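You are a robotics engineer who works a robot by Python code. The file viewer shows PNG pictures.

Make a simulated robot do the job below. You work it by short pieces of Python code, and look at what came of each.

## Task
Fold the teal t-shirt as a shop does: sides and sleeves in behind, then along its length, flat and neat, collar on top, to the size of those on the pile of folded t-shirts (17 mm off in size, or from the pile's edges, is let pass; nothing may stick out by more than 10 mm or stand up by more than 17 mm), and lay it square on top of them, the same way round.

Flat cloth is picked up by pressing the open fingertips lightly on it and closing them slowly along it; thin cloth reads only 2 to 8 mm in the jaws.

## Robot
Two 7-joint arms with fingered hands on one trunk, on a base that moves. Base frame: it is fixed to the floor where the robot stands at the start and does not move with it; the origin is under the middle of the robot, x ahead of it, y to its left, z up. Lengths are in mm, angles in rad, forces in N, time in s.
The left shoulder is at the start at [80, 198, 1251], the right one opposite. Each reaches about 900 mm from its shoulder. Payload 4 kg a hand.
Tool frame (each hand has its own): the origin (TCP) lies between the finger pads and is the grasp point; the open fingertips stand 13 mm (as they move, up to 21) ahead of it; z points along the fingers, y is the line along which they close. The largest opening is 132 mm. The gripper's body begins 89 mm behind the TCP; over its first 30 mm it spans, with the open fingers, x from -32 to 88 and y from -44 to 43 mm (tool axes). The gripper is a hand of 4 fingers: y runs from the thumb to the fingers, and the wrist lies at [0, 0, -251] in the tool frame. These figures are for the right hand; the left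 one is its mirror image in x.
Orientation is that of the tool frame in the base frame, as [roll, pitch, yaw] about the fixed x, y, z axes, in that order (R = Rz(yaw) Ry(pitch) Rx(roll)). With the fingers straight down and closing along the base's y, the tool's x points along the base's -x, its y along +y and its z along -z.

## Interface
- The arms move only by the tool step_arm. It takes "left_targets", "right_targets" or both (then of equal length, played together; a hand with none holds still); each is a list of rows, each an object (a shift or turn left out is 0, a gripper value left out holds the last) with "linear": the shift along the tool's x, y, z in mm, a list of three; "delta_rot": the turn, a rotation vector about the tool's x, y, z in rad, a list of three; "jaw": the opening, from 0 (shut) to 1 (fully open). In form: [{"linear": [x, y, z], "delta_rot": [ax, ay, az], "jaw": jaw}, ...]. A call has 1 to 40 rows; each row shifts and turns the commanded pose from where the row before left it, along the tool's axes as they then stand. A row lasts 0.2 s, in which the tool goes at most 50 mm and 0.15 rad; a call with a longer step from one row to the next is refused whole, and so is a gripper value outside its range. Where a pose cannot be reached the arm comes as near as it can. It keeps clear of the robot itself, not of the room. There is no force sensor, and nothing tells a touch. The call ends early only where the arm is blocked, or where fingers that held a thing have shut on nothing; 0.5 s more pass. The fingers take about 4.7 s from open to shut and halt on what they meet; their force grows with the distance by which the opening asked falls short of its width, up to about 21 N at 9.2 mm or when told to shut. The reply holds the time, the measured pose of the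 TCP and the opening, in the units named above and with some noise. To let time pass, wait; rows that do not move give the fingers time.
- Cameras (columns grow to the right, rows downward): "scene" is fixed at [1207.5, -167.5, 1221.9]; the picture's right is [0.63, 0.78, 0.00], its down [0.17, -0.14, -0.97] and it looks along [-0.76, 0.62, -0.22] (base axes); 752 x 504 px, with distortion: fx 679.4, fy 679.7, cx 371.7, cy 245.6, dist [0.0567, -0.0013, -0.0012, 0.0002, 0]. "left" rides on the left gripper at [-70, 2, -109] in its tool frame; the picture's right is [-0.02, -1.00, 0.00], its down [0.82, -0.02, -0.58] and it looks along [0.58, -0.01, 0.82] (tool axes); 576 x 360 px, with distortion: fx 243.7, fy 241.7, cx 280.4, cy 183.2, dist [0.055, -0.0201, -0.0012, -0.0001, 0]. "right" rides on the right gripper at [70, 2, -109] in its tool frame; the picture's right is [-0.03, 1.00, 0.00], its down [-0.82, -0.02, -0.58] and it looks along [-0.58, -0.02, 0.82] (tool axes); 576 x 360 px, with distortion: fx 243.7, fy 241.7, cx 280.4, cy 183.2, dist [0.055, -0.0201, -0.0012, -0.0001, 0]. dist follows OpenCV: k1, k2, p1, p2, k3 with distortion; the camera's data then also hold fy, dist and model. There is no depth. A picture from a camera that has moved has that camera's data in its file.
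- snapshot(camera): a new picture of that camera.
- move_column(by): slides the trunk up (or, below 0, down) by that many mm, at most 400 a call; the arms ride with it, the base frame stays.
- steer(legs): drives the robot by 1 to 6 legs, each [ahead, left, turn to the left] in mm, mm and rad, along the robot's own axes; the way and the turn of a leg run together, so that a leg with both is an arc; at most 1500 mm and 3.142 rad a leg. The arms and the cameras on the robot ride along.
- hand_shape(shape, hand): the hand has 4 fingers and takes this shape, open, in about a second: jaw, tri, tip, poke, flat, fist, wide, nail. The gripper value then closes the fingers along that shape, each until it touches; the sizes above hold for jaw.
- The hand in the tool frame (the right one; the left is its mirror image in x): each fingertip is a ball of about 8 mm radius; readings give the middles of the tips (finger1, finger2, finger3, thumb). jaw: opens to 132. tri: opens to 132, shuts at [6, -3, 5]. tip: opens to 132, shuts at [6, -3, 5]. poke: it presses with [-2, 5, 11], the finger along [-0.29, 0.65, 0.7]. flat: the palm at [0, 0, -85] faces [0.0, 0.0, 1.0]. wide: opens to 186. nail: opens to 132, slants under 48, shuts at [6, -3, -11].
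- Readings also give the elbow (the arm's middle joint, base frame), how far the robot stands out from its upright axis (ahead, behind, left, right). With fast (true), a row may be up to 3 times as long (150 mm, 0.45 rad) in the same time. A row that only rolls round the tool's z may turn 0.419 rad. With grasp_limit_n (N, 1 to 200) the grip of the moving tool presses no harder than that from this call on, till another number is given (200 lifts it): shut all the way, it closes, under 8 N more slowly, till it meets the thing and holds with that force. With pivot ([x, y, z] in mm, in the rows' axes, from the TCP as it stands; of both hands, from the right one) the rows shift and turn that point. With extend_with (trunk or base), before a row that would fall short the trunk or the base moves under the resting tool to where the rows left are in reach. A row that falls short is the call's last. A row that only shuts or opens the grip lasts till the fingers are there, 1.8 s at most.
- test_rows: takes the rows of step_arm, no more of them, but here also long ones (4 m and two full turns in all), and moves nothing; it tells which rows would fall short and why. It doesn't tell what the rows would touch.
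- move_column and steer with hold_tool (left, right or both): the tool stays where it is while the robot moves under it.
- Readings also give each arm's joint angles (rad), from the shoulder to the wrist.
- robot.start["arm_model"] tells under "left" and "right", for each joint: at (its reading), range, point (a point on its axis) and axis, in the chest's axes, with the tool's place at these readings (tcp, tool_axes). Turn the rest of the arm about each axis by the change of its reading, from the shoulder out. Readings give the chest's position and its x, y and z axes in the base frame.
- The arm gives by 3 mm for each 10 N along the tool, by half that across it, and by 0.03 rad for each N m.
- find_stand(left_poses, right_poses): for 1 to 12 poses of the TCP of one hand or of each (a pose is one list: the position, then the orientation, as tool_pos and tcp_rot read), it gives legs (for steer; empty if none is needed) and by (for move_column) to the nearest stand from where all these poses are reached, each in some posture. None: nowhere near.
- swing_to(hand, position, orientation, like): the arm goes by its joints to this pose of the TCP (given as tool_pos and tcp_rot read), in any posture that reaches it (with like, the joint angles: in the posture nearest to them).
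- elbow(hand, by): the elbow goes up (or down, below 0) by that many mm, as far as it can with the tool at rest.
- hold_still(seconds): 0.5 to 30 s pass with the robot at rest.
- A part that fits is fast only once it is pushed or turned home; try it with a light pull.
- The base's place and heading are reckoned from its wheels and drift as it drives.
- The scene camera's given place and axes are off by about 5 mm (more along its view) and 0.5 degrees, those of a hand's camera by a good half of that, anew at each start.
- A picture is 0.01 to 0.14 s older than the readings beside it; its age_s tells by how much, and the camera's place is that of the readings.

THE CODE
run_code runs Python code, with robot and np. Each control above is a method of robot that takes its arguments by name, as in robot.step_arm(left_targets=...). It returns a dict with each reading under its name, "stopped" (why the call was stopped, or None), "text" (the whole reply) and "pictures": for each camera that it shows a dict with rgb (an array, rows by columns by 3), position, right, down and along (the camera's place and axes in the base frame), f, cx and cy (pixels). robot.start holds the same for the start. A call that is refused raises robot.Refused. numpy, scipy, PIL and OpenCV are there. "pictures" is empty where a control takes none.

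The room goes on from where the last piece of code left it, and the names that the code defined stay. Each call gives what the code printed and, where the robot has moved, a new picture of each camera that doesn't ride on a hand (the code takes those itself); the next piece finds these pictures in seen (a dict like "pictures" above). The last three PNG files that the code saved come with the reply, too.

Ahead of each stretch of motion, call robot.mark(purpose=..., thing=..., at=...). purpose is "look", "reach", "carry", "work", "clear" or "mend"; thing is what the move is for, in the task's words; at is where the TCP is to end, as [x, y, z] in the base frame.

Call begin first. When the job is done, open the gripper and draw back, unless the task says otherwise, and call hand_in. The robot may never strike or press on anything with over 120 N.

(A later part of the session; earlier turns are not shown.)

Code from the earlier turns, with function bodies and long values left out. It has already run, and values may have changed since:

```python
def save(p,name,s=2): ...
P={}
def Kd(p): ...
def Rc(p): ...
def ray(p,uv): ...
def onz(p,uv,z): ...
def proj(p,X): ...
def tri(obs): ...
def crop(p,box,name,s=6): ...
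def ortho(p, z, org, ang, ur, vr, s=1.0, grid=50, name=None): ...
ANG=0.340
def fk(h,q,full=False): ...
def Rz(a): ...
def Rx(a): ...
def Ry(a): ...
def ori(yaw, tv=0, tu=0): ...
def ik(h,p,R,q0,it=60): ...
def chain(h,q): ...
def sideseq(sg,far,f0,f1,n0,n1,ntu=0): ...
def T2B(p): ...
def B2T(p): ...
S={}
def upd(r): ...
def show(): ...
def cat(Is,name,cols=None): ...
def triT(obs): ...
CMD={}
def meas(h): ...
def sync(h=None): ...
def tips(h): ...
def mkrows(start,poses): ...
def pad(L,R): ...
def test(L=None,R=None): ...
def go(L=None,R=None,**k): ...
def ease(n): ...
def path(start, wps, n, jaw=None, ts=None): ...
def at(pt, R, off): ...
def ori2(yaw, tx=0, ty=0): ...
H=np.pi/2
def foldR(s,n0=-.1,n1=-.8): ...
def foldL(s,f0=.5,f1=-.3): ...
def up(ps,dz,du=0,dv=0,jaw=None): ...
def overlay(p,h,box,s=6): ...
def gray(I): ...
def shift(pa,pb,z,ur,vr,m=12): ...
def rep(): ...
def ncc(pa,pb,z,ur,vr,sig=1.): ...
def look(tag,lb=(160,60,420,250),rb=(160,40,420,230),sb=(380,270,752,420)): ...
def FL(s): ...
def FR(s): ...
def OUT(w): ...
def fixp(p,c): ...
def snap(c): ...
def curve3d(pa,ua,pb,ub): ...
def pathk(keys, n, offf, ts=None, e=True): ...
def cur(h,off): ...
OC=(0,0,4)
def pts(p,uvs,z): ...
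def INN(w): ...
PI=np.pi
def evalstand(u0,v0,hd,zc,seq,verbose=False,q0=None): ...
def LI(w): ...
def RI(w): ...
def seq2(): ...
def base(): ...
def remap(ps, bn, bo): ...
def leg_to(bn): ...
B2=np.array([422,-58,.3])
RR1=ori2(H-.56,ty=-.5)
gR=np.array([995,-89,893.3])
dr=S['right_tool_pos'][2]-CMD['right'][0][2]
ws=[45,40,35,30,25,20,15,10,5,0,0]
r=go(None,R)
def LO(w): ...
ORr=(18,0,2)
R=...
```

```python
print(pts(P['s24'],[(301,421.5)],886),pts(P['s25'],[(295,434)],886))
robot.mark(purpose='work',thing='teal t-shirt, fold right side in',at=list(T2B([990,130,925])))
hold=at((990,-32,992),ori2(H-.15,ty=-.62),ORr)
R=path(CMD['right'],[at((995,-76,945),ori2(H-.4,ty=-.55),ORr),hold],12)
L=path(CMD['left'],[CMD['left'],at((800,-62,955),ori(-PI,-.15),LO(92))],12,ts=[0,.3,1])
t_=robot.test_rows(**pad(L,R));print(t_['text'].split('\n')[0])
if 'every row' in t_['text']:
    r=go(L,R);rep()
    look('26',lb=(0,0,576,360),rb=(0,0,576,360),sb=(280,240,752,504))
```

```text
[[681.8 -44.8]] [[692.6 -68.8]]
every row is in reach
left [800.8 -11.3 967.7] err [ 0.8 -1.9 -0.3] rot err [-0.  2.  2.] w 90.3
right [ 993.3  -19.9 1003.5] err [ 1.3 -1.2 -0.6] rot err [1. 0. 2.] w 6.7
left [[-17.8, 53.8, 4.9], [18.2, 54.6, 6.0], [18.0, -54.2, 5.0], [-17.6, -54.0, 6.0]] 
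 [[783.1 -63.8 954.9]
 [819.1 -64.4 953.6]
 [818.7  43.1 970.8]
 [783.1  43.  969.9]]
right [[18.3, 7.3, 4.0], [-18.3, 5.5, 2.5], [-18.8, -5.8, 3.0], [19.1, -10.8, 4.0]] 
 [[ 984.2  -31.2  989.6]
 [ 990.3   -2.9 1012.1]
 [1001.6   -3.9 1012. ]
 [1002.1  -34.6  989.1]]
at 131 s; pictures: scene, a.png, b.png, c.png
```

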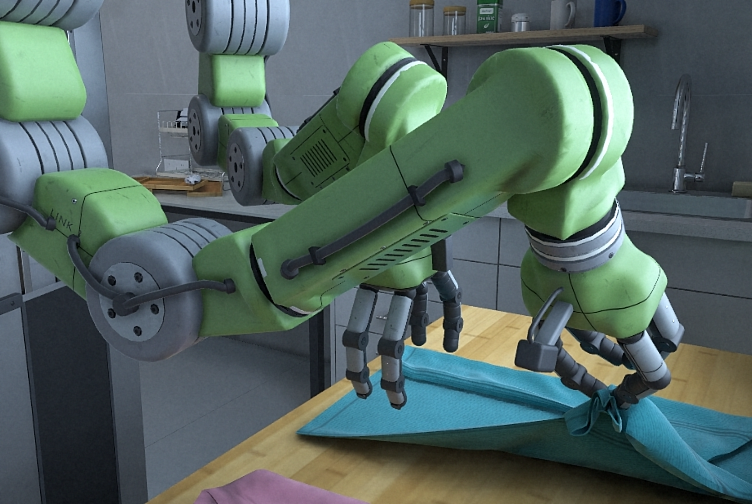

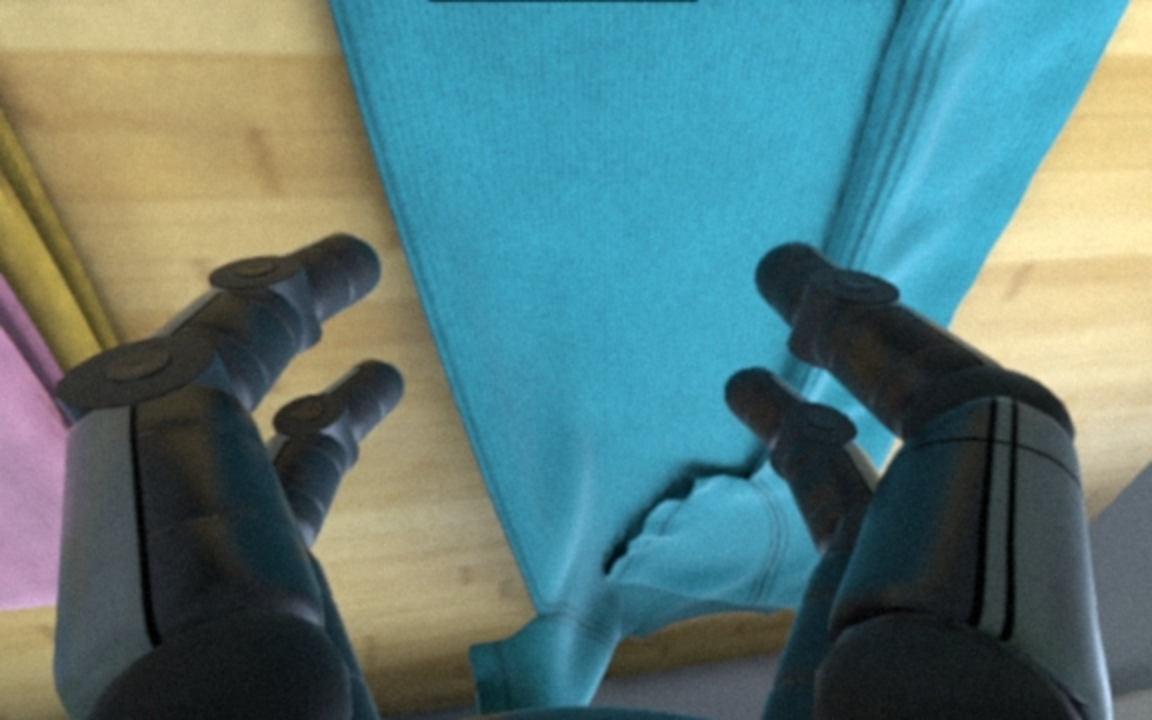

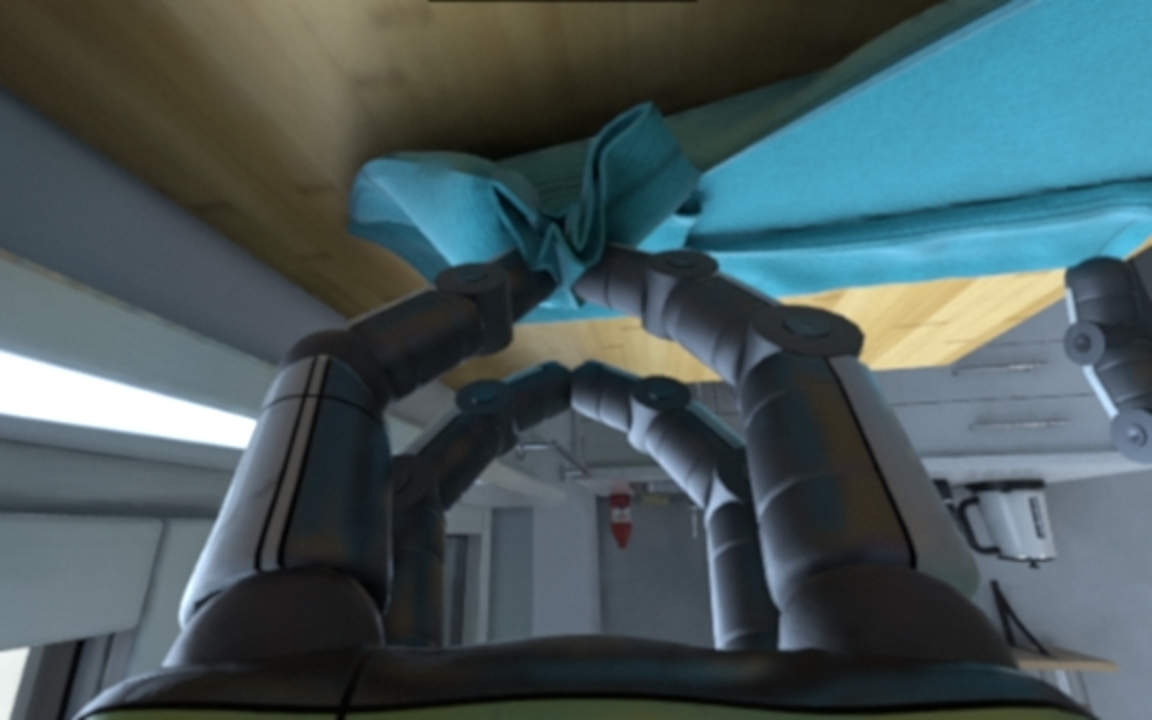

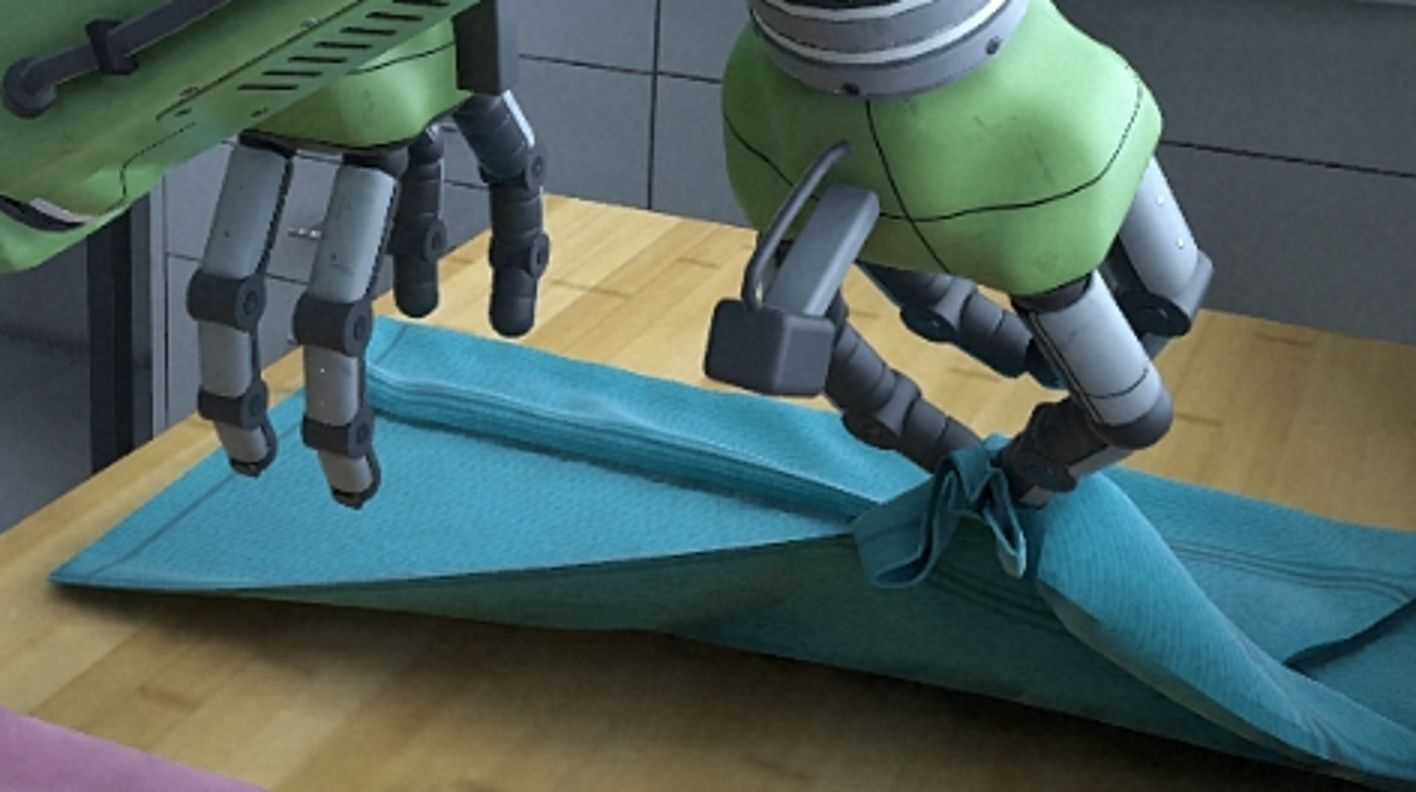

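```python
curve3d(P['s26'],[(360,436),(390,435),(420,433),(450,430),(480,426.5),(510,423),(540,420),(563,418)],P['l26'],[(150,-40),(165,0),(182,60),(204,130),(232,205),(252,260),(269,306)])
print(pts(P['s26'],[(296.5,433)],890),pts(P['s26'],[(296.5,433)],895))
ortho(P['l26'],893,(0,0),ANG,(640,1180),(-200,240),s=1.8,grid=20,name='a.png')
```

```text
(360, 436) [765.9 -63.  901.7] [0.0, 0.0]
(390, 435) [795.2 -57.7 908.5] [0.4, 0.4]
(420, 433) [823.3 -51.4 915.5] [0.2, 0.2]
(450, 430) [850.2 -44.5 923. ] [0.0, 0.0]
(480, 426.5) [875.4 -38.  930. ] [0.7, 0.7]
(510, 423) [901.  -31.6 938.2] [0.0, 0.0]
(540, 420) [925.  -25.5 944.7] [0.3, 0.3]
(563, 418) [943.5 -20.9 950.1] [0.4, 0.4]
[[697.3 -72.3]] [[703.1 -79.7]]
at 131 s; pictures: a.png
```

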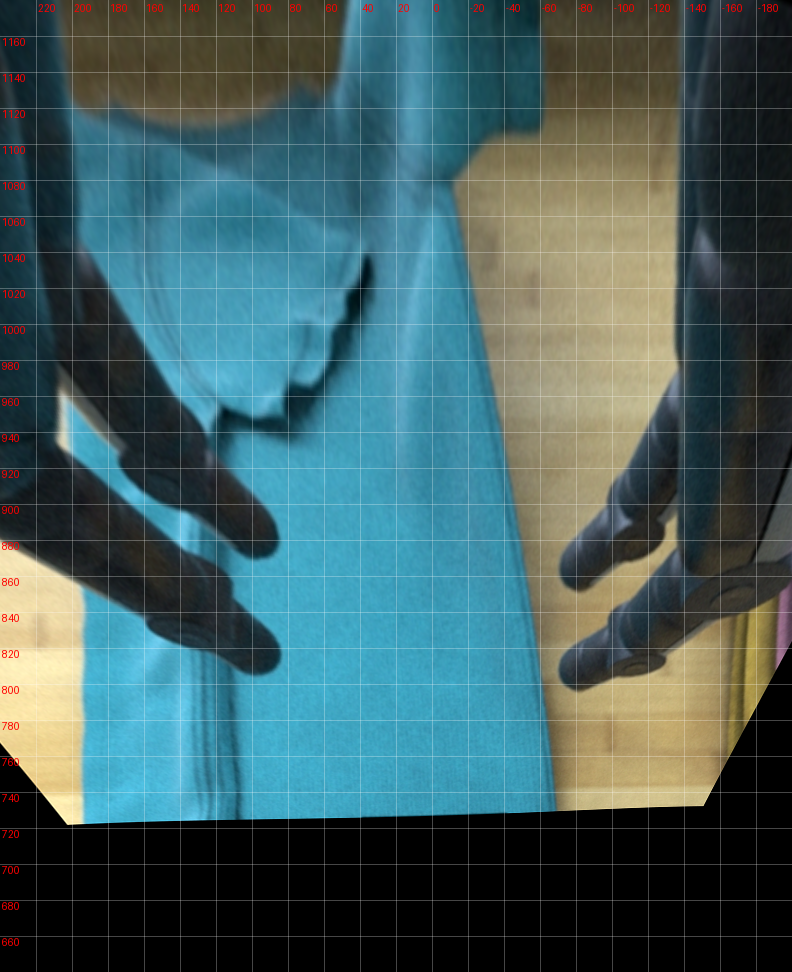

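```python
sync('left')
robot.mark(purpose='reach',thing='teal t-shirt, right side edge at the hem',at=list(T2B([738,-15,918])))
for t1,t2,t3 in[(.33,.4,.44),(.28,.33,.36),(.25,.28,.3),(.2,.22,.24)]:
    keys=[(cur('left',LO(92)),CMD['left'][1],92),((842,-74,922),ori(-PI,-.15),92),((852,-62,899),ori(-PI,-.19),88),((850,-28,897),ori(-PI,-t1),72),((800,-33,899),ori(-PI,-t2),58),((740,-37,901),ori(-PI,-t3),48)]
    L=pathk(keys,30,LO,ts=[0,.17,.3,.48,.72,1])
    t_=robot.test_rows(**pad(L,None));print(t1,t_['text'].split('\n')[0][:200])
    if 'every row' in t_['text']:break
if 'every row' in t_['text']:
    r=go(L,None);rep()
    look('27',lb=(0,0,576,360),rb=(0,0,576,360),sb=(280,240,752,504))
```

```text
0.33 every row is in reach
left [740.3 -10.1 919.5] err [0.3 0.1 0.3] rot err [-3. -5. -3.] w 48.1
left [[-18.2, 32.4, 5.2], [18.3, 31.8, 5.0], [17.1, -32.2, 5.0], [-18.2, -31.8, 4.4]] 
 [[722.1 -37.2 901. ]
 [758.6 -36.8 901.6]
 [757.5  21.2 928.7]
 [722.2  20.7 928.9]]
right [[18.3, 7.3, 4.0], [-18.3, 5.5, 2.5], [-18.8, -5.8, 3.0], [19.1, -10.8, 4.0]] 
 [[ 984.   -31.7  989.7]
 [ 990.    -3.4 1012.2]
 [1001.3   -4.3 1012.1]
 [1001.8  -35.   989.2]]
at 138 s; pictures: scene, a.png, b.png, c.png
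```

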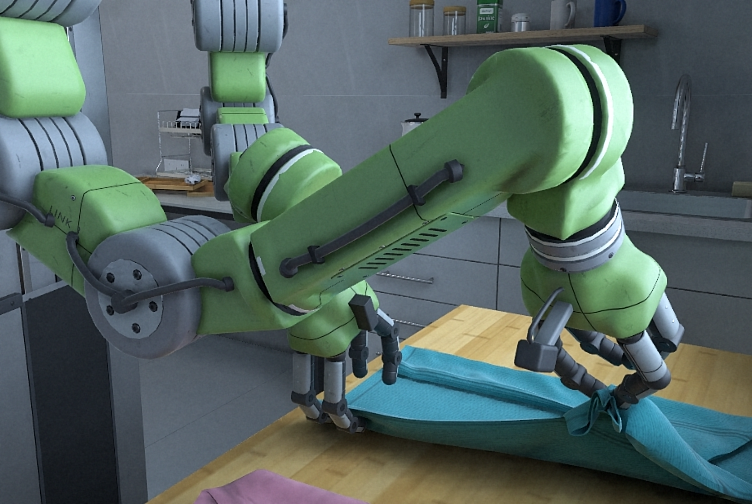

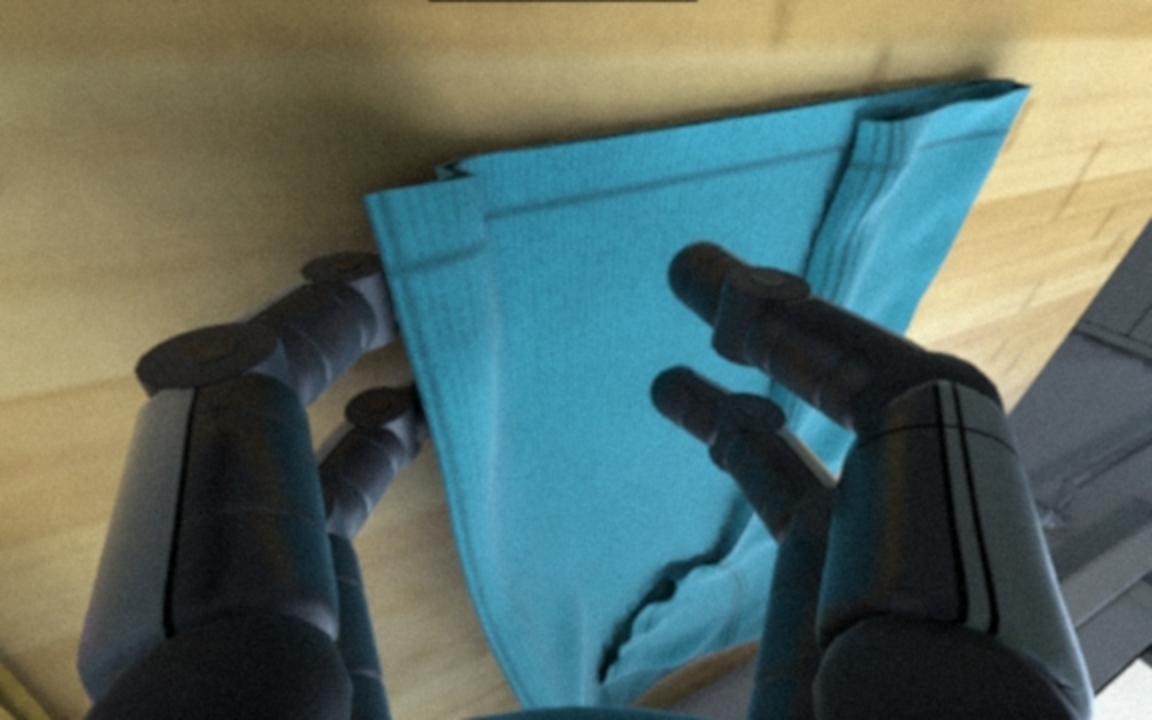

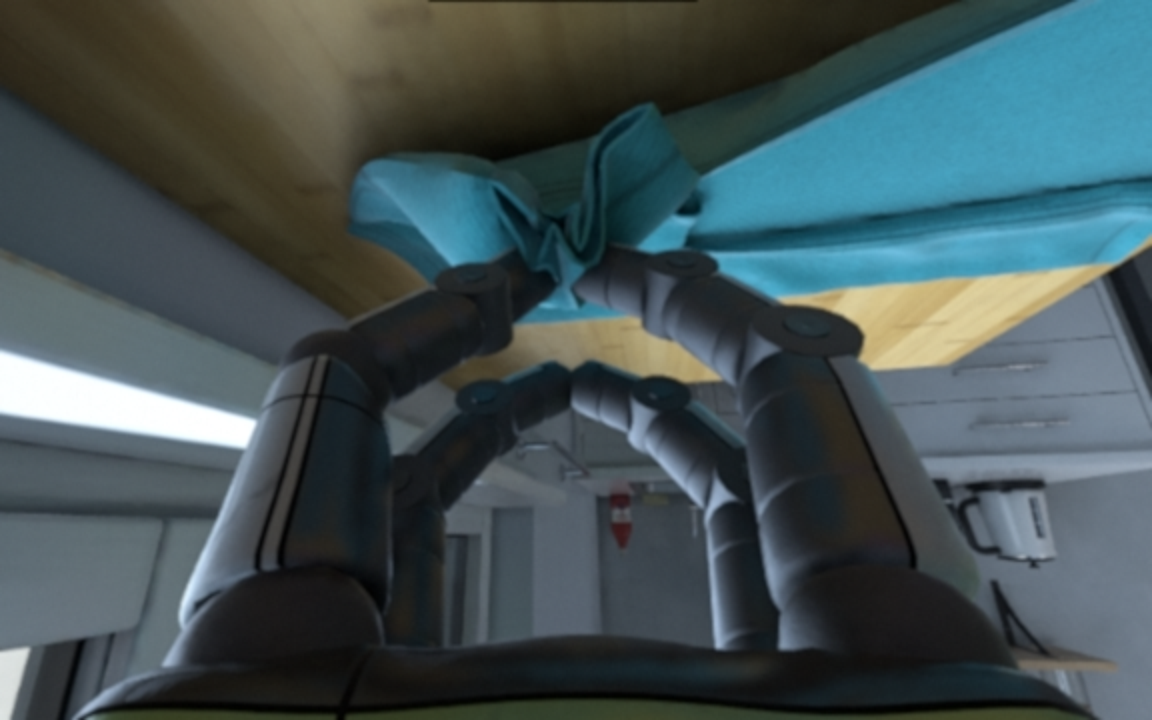

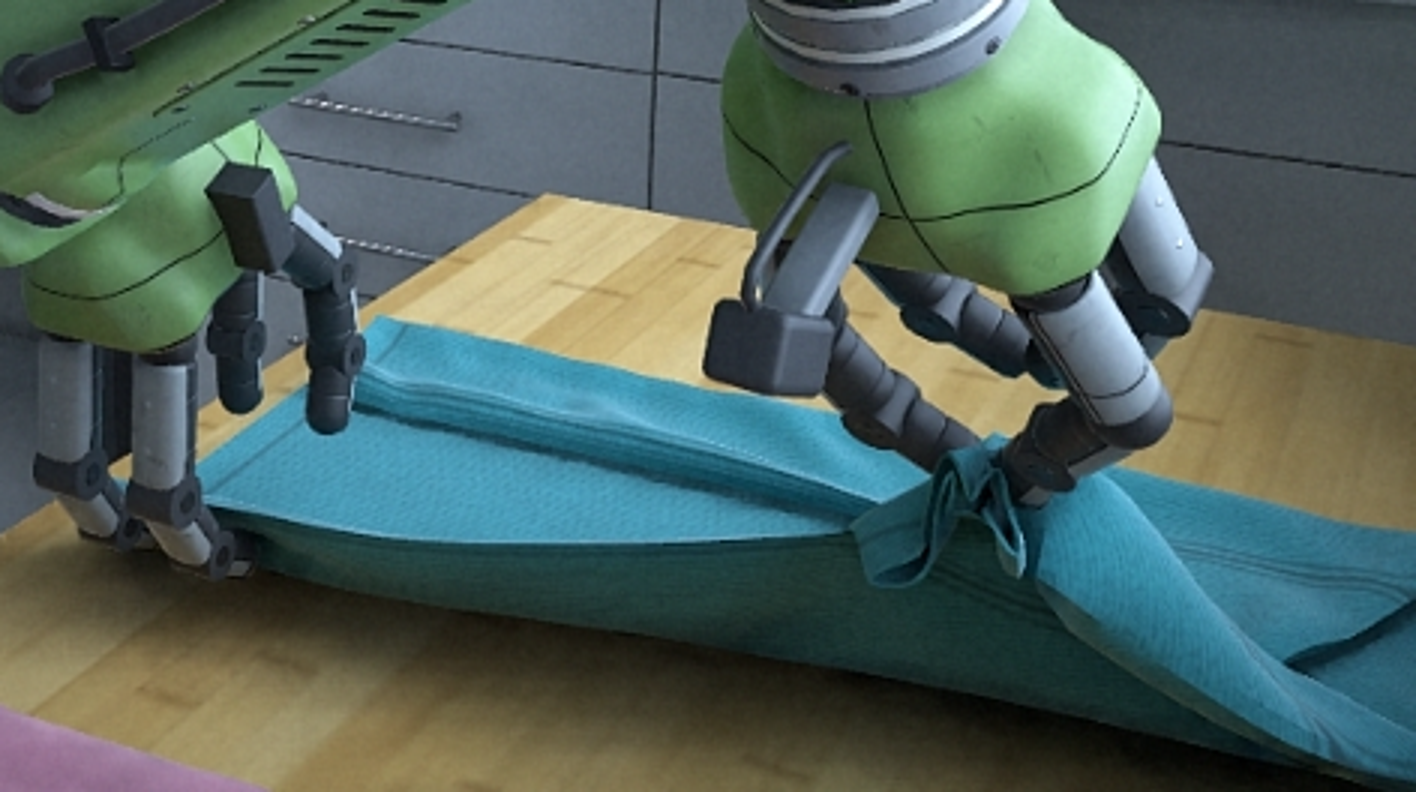

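```python
robot.mark(purpose='work',thing='teal t-shirt, grip the right side edge at the hem',at=list(T2B([735,-25,930])))
keys=[(cur('left',LO(48)),CMD['left'][1],48),((737,-36,910),ori(-PI,-.42),36),((735,-34,918),ori(-PI,-.38),18),((735,-32,922),ori(-PI,-.33),0)]
L=pathk(keys,12,LO,e=False);L+=[L[-1]]*2
r=go(L,None);rep()
look('28',lb=(0,0,576,360),rb=(0,0,576,360),sb=(280,240,752,504))
print('fold corner',triT([(P['l28'],(0,0)),(P['s28'],(0,0))]) if 0 else pts(P['l27'],[(515,43.5),(453,168)],895),pts(P['s27'],[(406,345.5)],895))
print('l26 fold',pts(P['l26'],[(563,0),(520,80),(474,163)],895),'l25',pts(P['l25'],[(479,0),(432,125),(403,200),(387,240),(368,304)],896))
```

```text
left [735.3 -25.7 929.5] err [0.3 0.4 0.2] rot err [ 4. -2. -3.] w 0.0
left [[-17.2, 6.0, 5.9], [17.5, 5.9, 4.9], [18.0, -6.0, 5.4], [-18.2, -5.4, 6.7]] 
 [[718.1 -29.4 921.9]
 [752.8 -29.7 923. ]
 [753.4 -18.3 926.4]
 [717.2 -18.3 924.9]]
right [[18.3, 7.3, 4.0], [-18.3, 5.5, 2.5], [-18.8, -5.8, 3.0], [19.1, -10.8, 4.0]] 
 [[ 984.   -31.7  989.7]
 [ 990.    -3.4 1012.2]
 [1001.3   -4.3 1012.1]
 [1001.8  -35.   989.2]]
fold corner [[691.  195.1]
 [803.8 200.2]] [[683.2 180.2]]
l26 fold [[722.9 190.2]
 [774.6 190.7]
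 [851.4 192.2]] l25 [[ 716.7  188.3]
 [ 806.7  192.2]
 [ 895.4  194.7]
 [ 962.   195.2]
 [1118.7  207.1]]
at 141 s; pictures: scene, a.png, b.png, c.png
```

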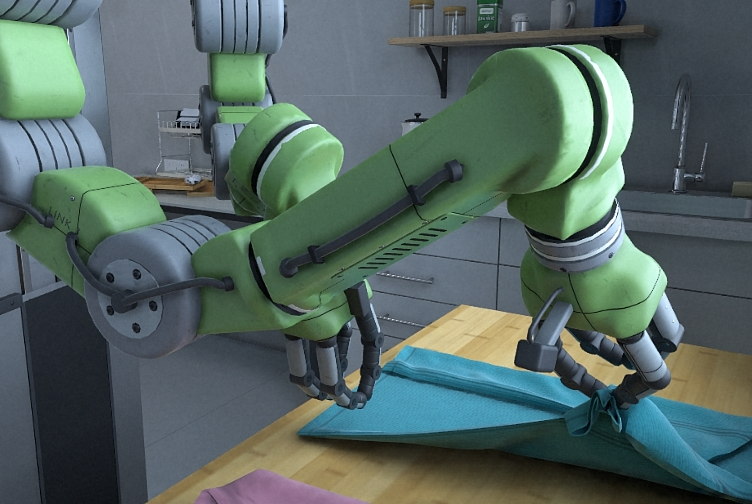

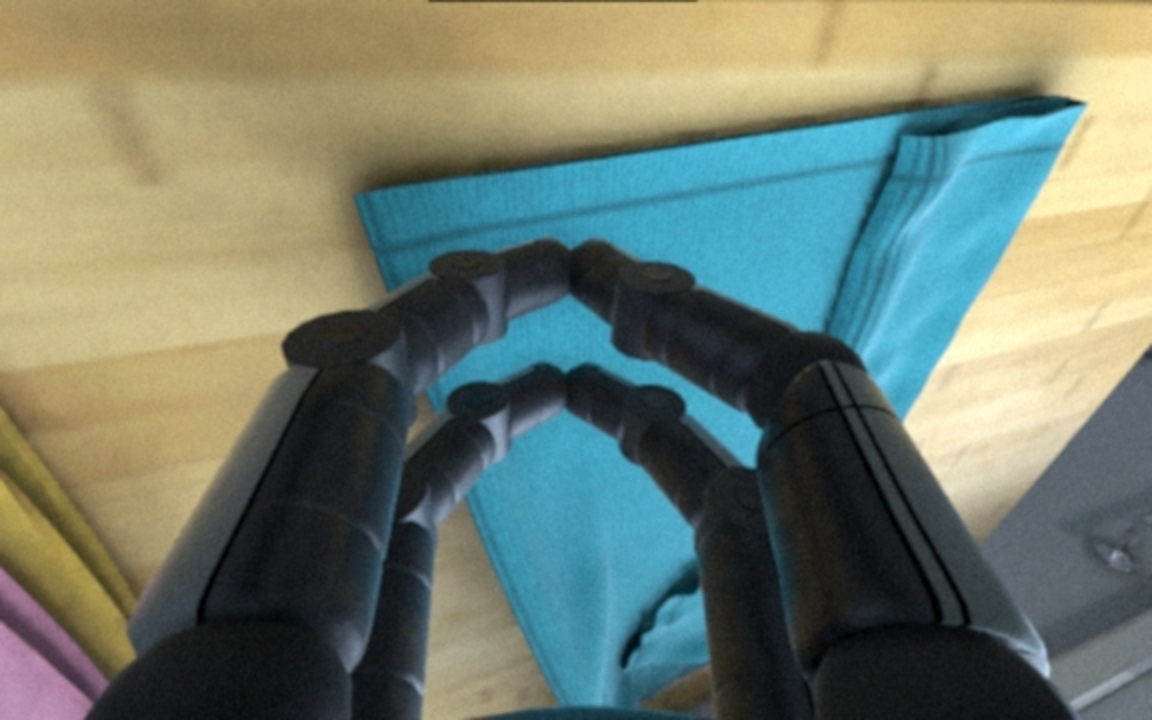

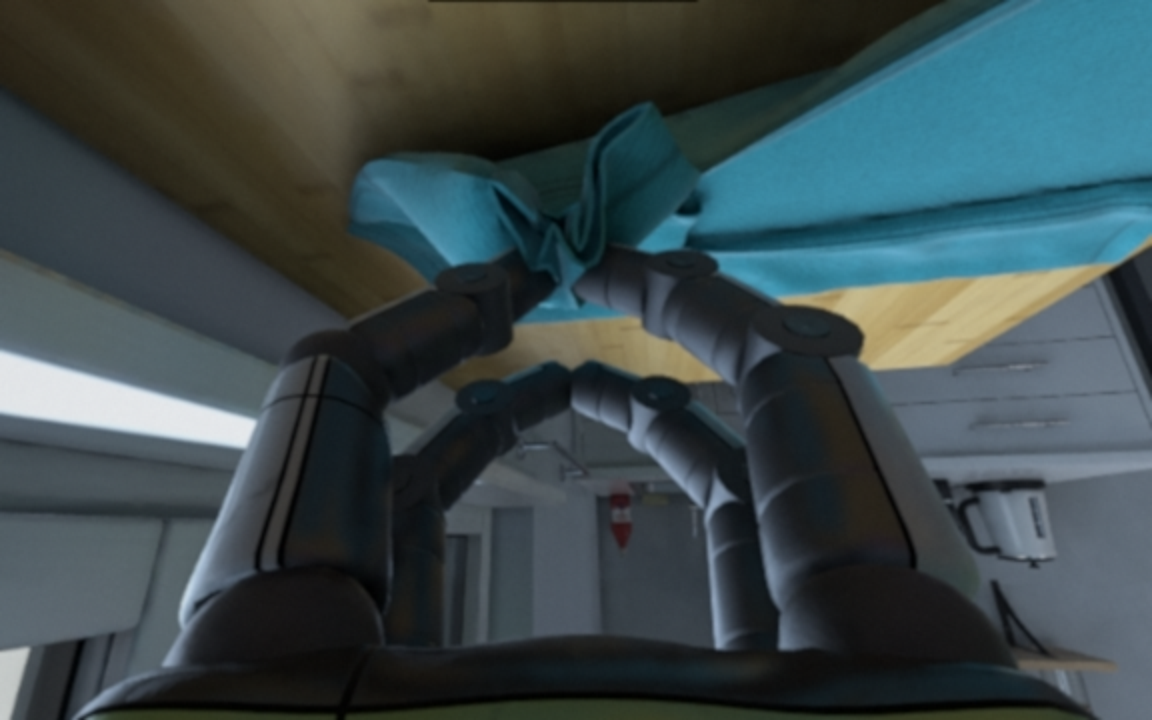

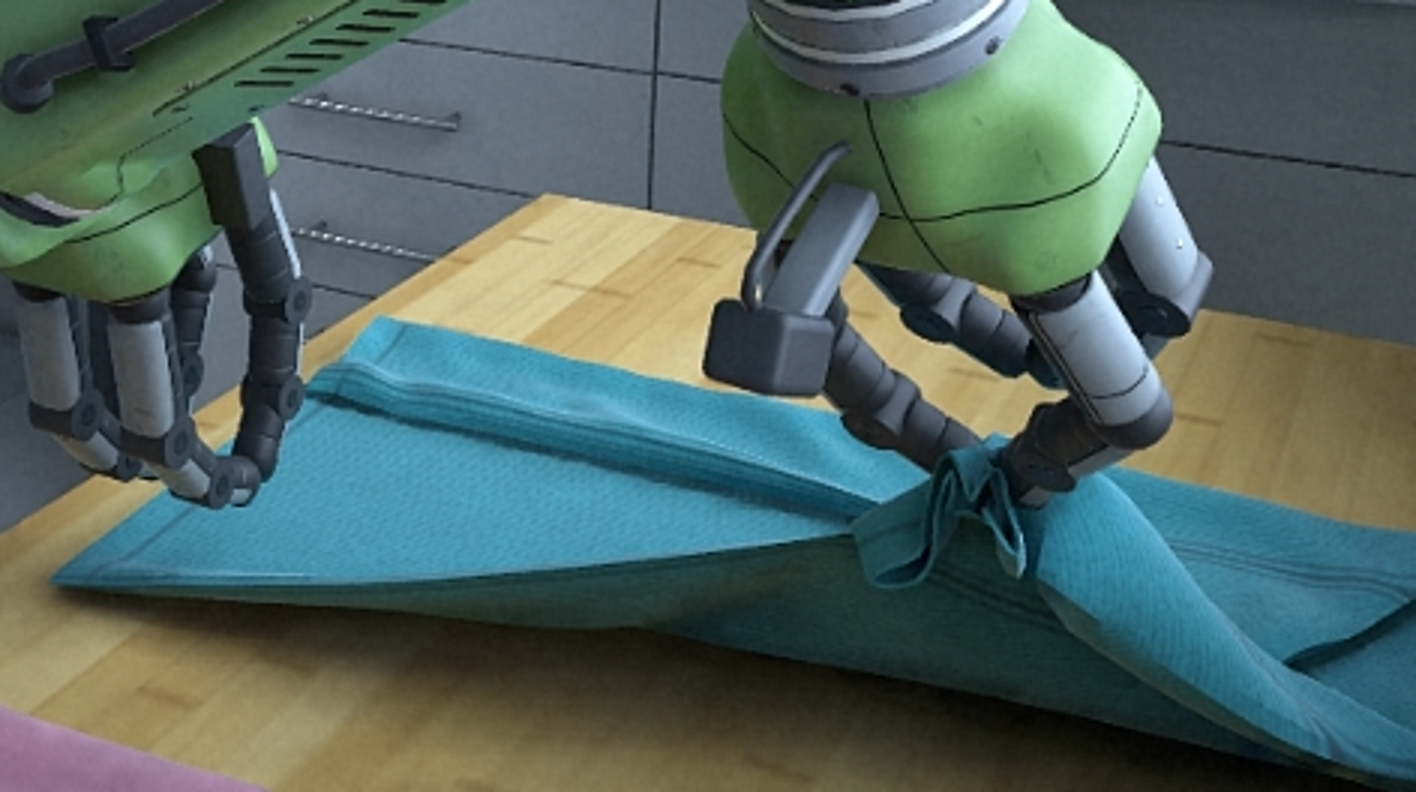

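```python
sync('left')
robot.mark(purpose='mend',thing='teal t-shirt, right side edge at the hem',at=list(T2B([738,0,918])))
keys=[(cur('left',LO(0)),CMD['left'][1],0),((775,-62,930),ori(-PI,-.22),35),((835,-72,922),ori(-PI,-.18),66),((850,-62,899),ori(-PI,-.22),76),((850,-17,897),ori(-PI,-.36),64),((800,-19,898),ori(-PI,-.42),54),((738,-23,899),ori(-PI,-.46),46)]
L=pathk(keys,38,LO,ts=[0,.17,.33,.43,.6,.78,1],e=False)
t_=robot.test_rows(**pad(L,None));print(t_['text'].split('\n')[0][:200])
if 'every row' in t_['text']:
    r=go(L,None);rep()
    look('29',lb=(0,0,576,360),rb=(0,0,576,360),sb=(280,240,752,504))
```

```text
every row is in reach
left [737.6   3.  916.9] err [-0.4  0.4 -0.3] rot err [-9.  2. -1.] w 46.2
left [[-18.3, 31.3, 4.6], [17.2, 31.0, 4.9], [17.4, -31.3, 5.2], [-17.8, -31.5, 4.7]] 
 [[719.3 -23.2 899.2]
 [754.8 -22.8 899. ]
 [755.1  33.4 925.8]
 [719.9  33.4 926.4]]
right [[18.3, 7.3, 4.0], [-18.3, 5.5, 2.5], [-18.8, -5.8, 3.0], [19.1, -10.8, 4.0]] 
 [[ 984.1  -31.6  990.1]
 [ 990.2   -3.3 1012.6]
 [1001.4   -4.3 1012.5]
 [1001.9  -34.9  989.6]]
at 149 s; pictures: scene, a.png, b.png, c.png
```

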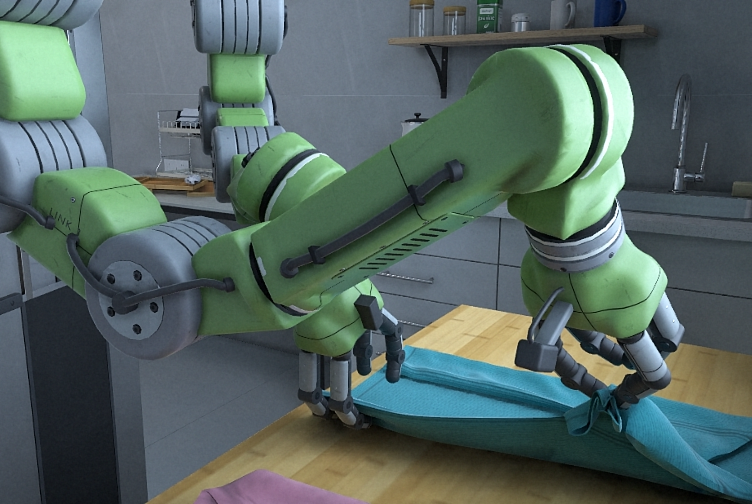

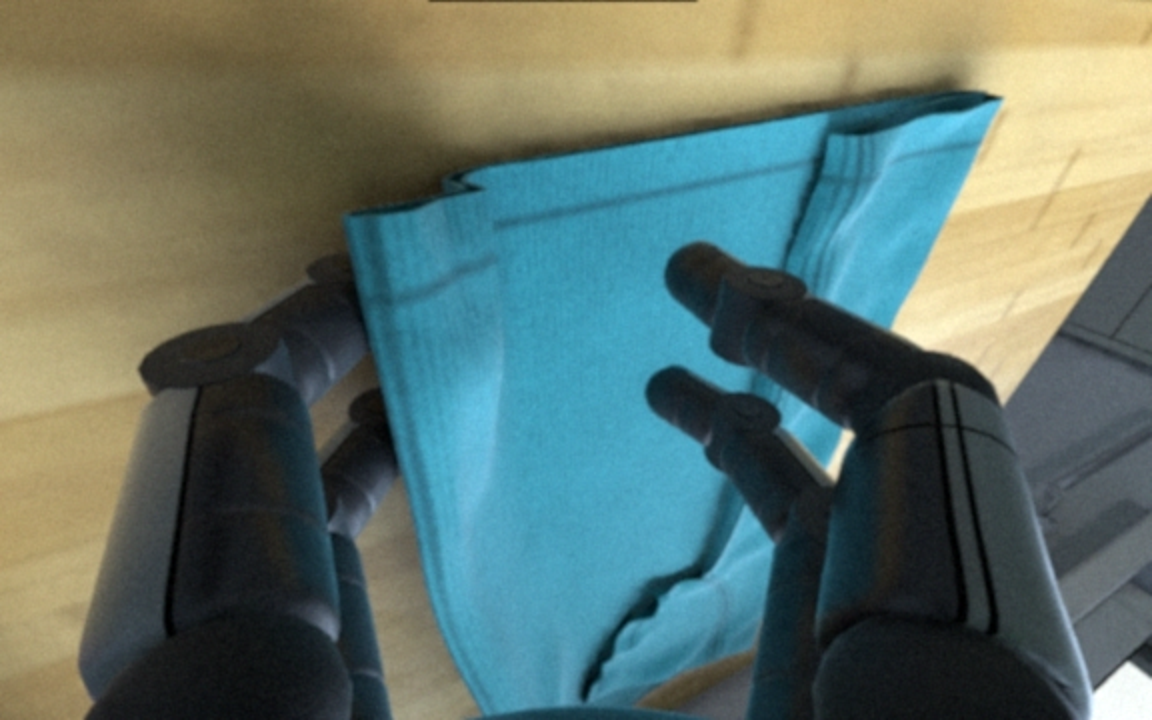

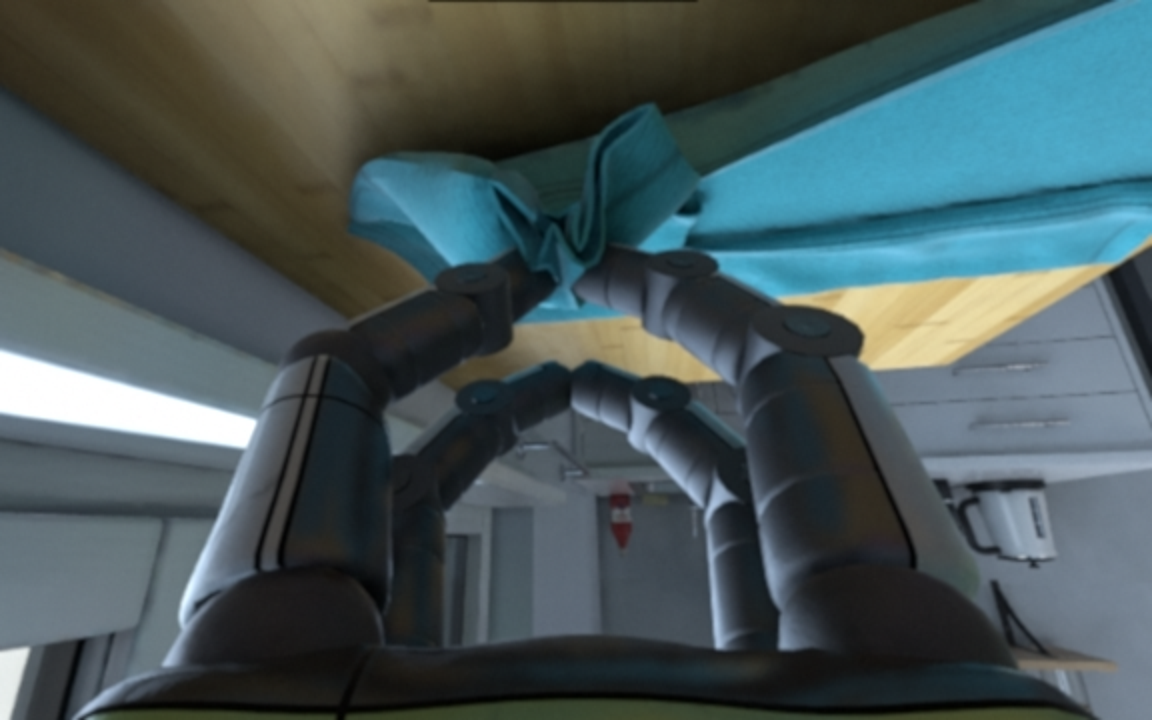

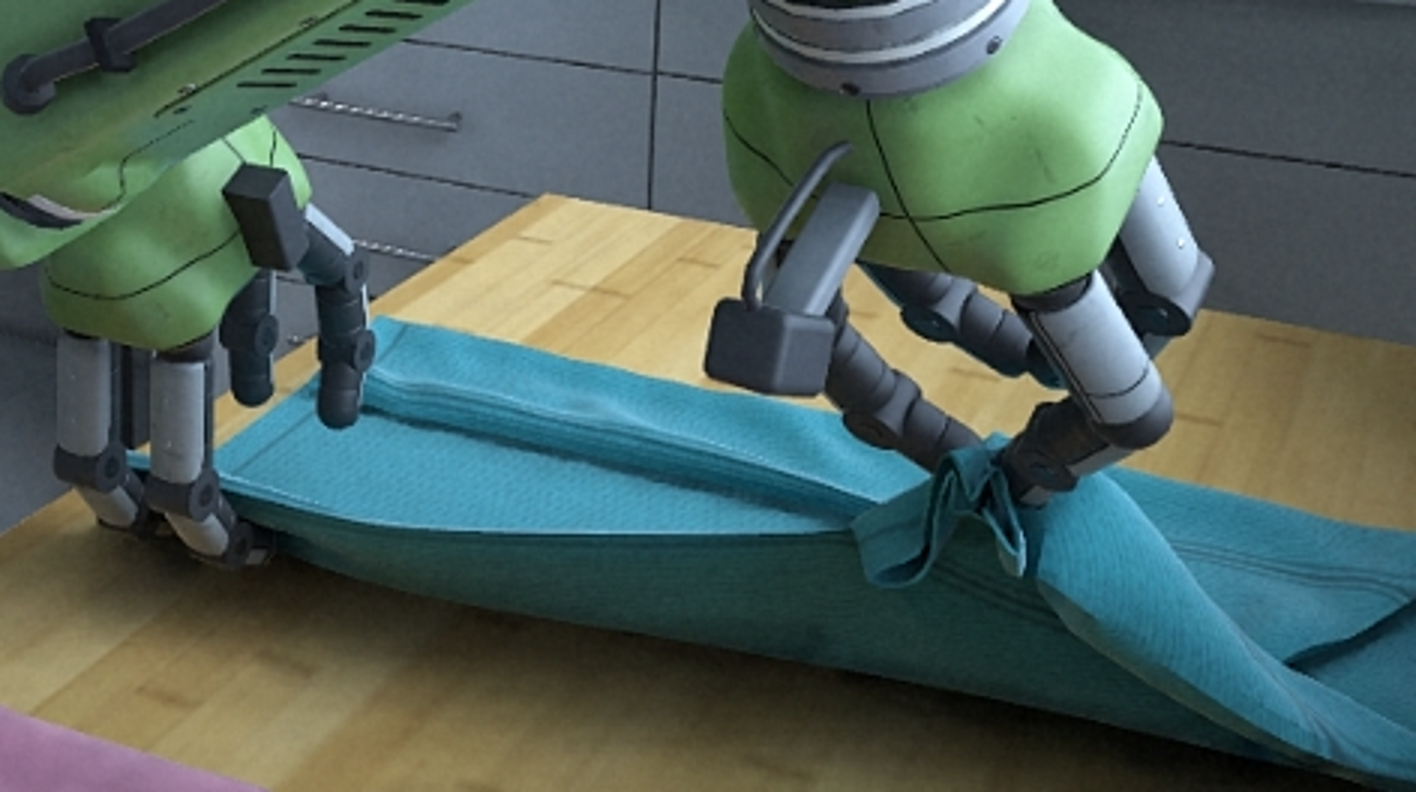

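```python
robot.mark(purpose='work',thing='teal t-shirt, grip the right side edge at the hem',at=list(T2B([737,-17,915])))
keys=[(cur('left',LO(46)),CMD['left'][1],46),((737,-23,903),ori(-PI,-.44),30),((737,-23,906),ori(-PI,-.42),14),((737,-23,907),ori(-PI,-.4),0)]
L=pathk(keys,10,LO,e=False);L+=[L[-1]]*2
r=go(L,None);rep()
look('30',lb=(0,0,576,360),rb=(0,0,576,360),sb=(280,240,752,504))
```

```text
left [736.6 -17.3 914.2] err [-0.4  0.2 -0.5] rot err [-2.  3.  0.] w 4.1
left [[-18.6, 7.5, 3.7], [18.1, 8.0, 3.2], [18.8, -7.7, 3.4], [-18.4, -7.6, 4.0]] 
 [[718.  -22.8 907.9]
 [754.7 -23.5 908.1]
 [755.4  -8.9 914. ]
 [718.2  -8.8 913.5]]
right [[18.3, 7.3, 4.0], [-18.3, 5.5, 2.5], [-18.8, -5.8, 3.0], [19.1, -10.8, 4.0]] 
 [[ 984.1  -31.7  989.7]
 [ 990.1   -3.4 1012.2]
 [1001.4   -4.4 1012.1]
 [1001.9  -35.   989.2]]
at 152 s; pictures: scene, a.png, b.png, c.png
```

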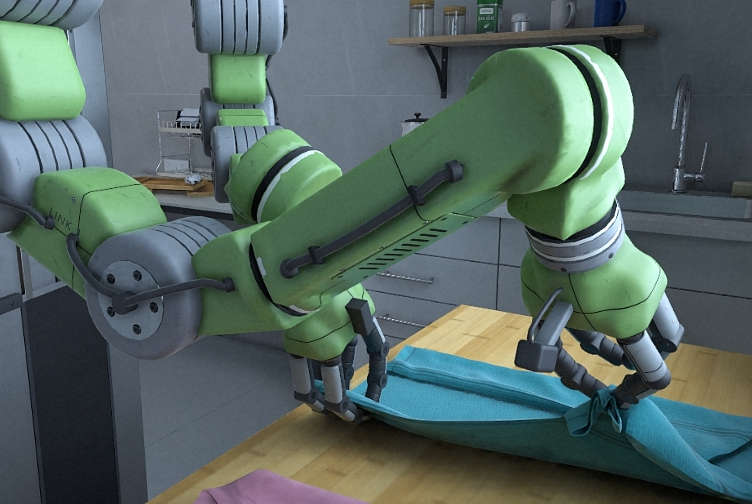

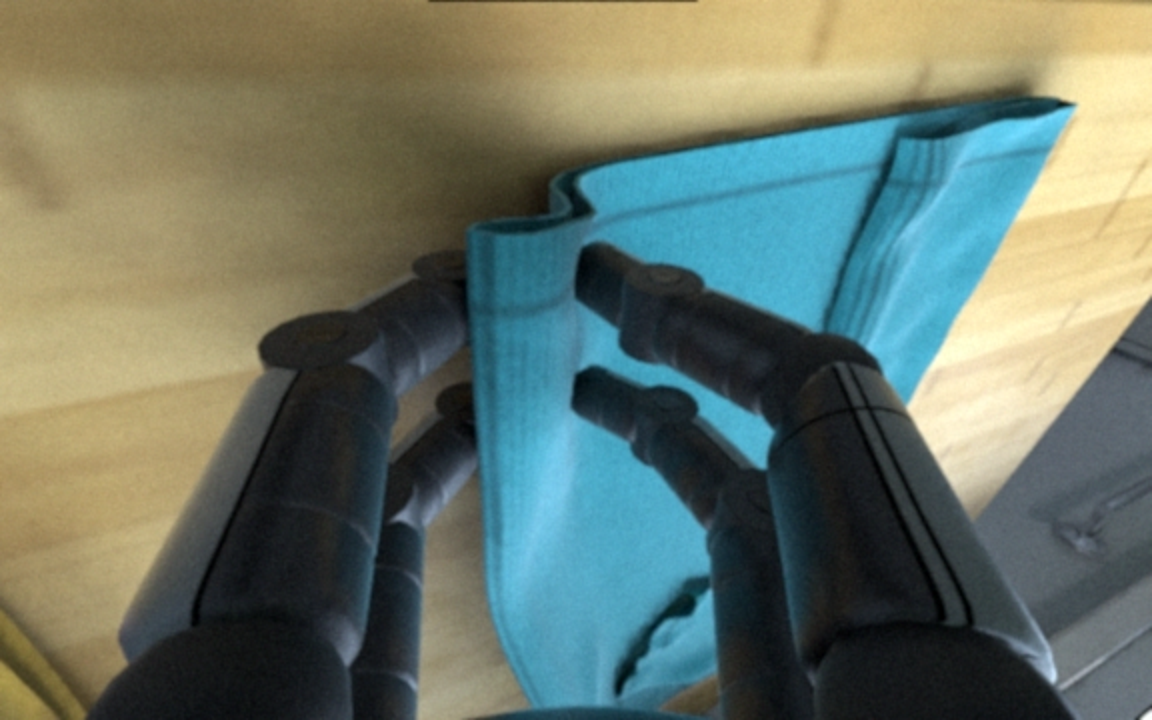

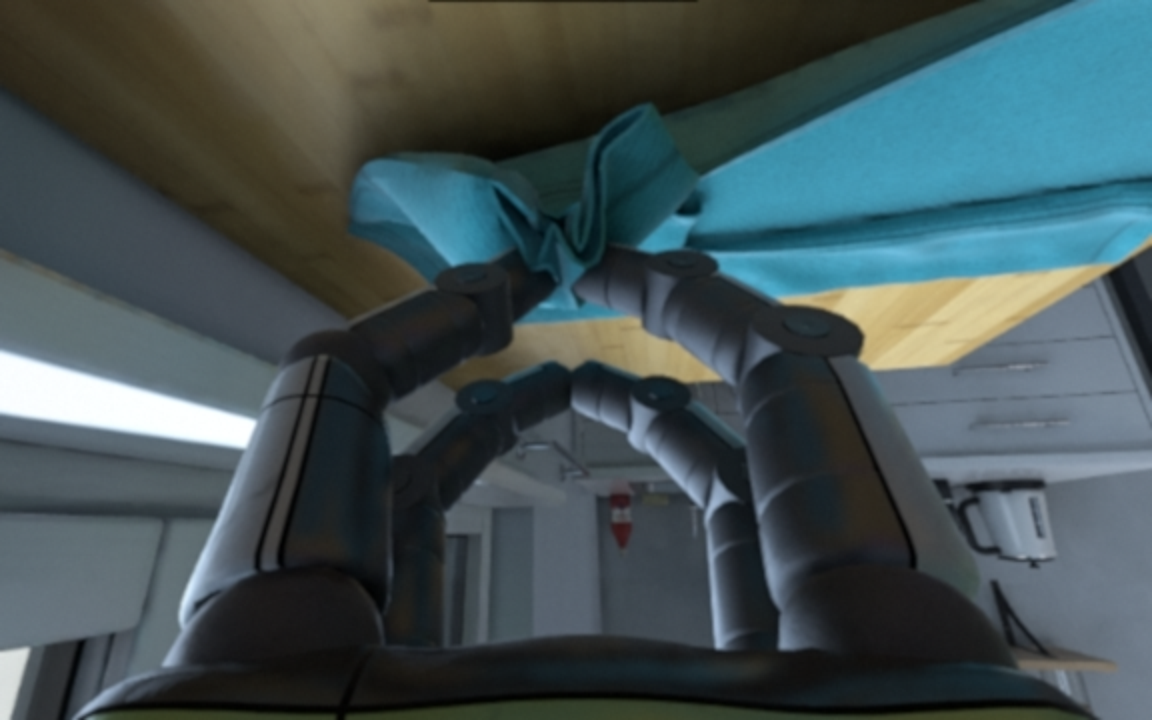

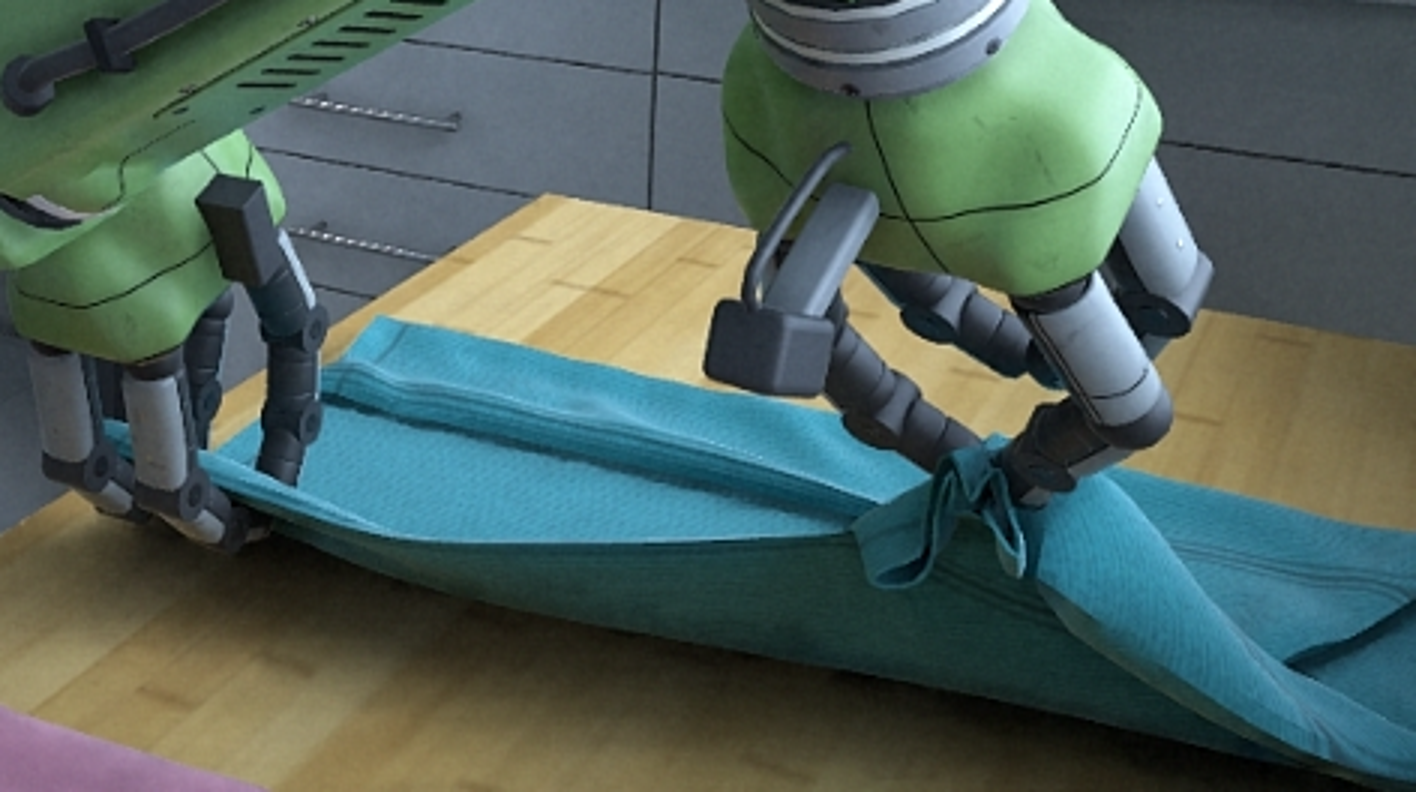

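```python
robot.mark(purpose='work',thing='teal t-shirt, fold right side in',at=list(T2B([985,130,930])))
kL=[(cur('left',OC),CMD['left'][1],0),((735,-10,924),ori(-PI,-.15),0),((733,8,928),ori(-PI,.2),0),((732,26,922),ori(-PI,.52),0),((731,38,912),ori(-PI,.75),0)]
kR=[(cur('right',ORr),CMD['right'][1],0),((990,5,998),ori2(H,ty=-.35),0),((989,48,988),ori2(H+.2,ty=-.05),0),((988,88,962),ori2(H+.4,ty=.22),0),((987,116,930),ori2(H+.56,ty=.45),0)]
L=pathk(kL,20,lambda w:OC);R=pathk(kR,20,lambda w:ORr)
t_=robot.test_rows(**pad(L,R));print(t_['text'].split('\n')[0])
if 'every row' in t_['text']:
    r=go(L,R);rep()
    look('31',lb=(0,0,576,360),rb=(0,0,576,360),sb=(280,240,752,504))
```

```text
every row is in reach
left [730.6  41.3 913.9] err [-0.4  0.6 -1. ] rot err [-8. -0.  6.] w 3.7
right [978.3 129.  924.1] err [ 0.4 -1.4  0.1] rot err [-1.  1. -2.] w 6.7
left [[-17.8, 6.9, 3.1], [18.1, 8.0, 3.2], [17.7, -7.4, 3.3], [-18.4, -7.6, 4.0]] 
 [[712.8  34.1 916.4]
 [748.8  33.4 917.1]
 [748.3  44.5 906.4]
 [712.2  44.  905.8]]
right [[18.3, 7.3, 4.0], [-18.3, 5.5, 2.5], [-18.8, -5.8, 3.0], [19.1, -10.8, 4.0]] 
 [[981.8 109.7 928.5]
 [965.5 139.2 913.9]
 [975.  145.3 913.2]
 [997.5 118.7 928.8]]
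at 157 s; pictures: scene, a.png, b.png, c.png
```

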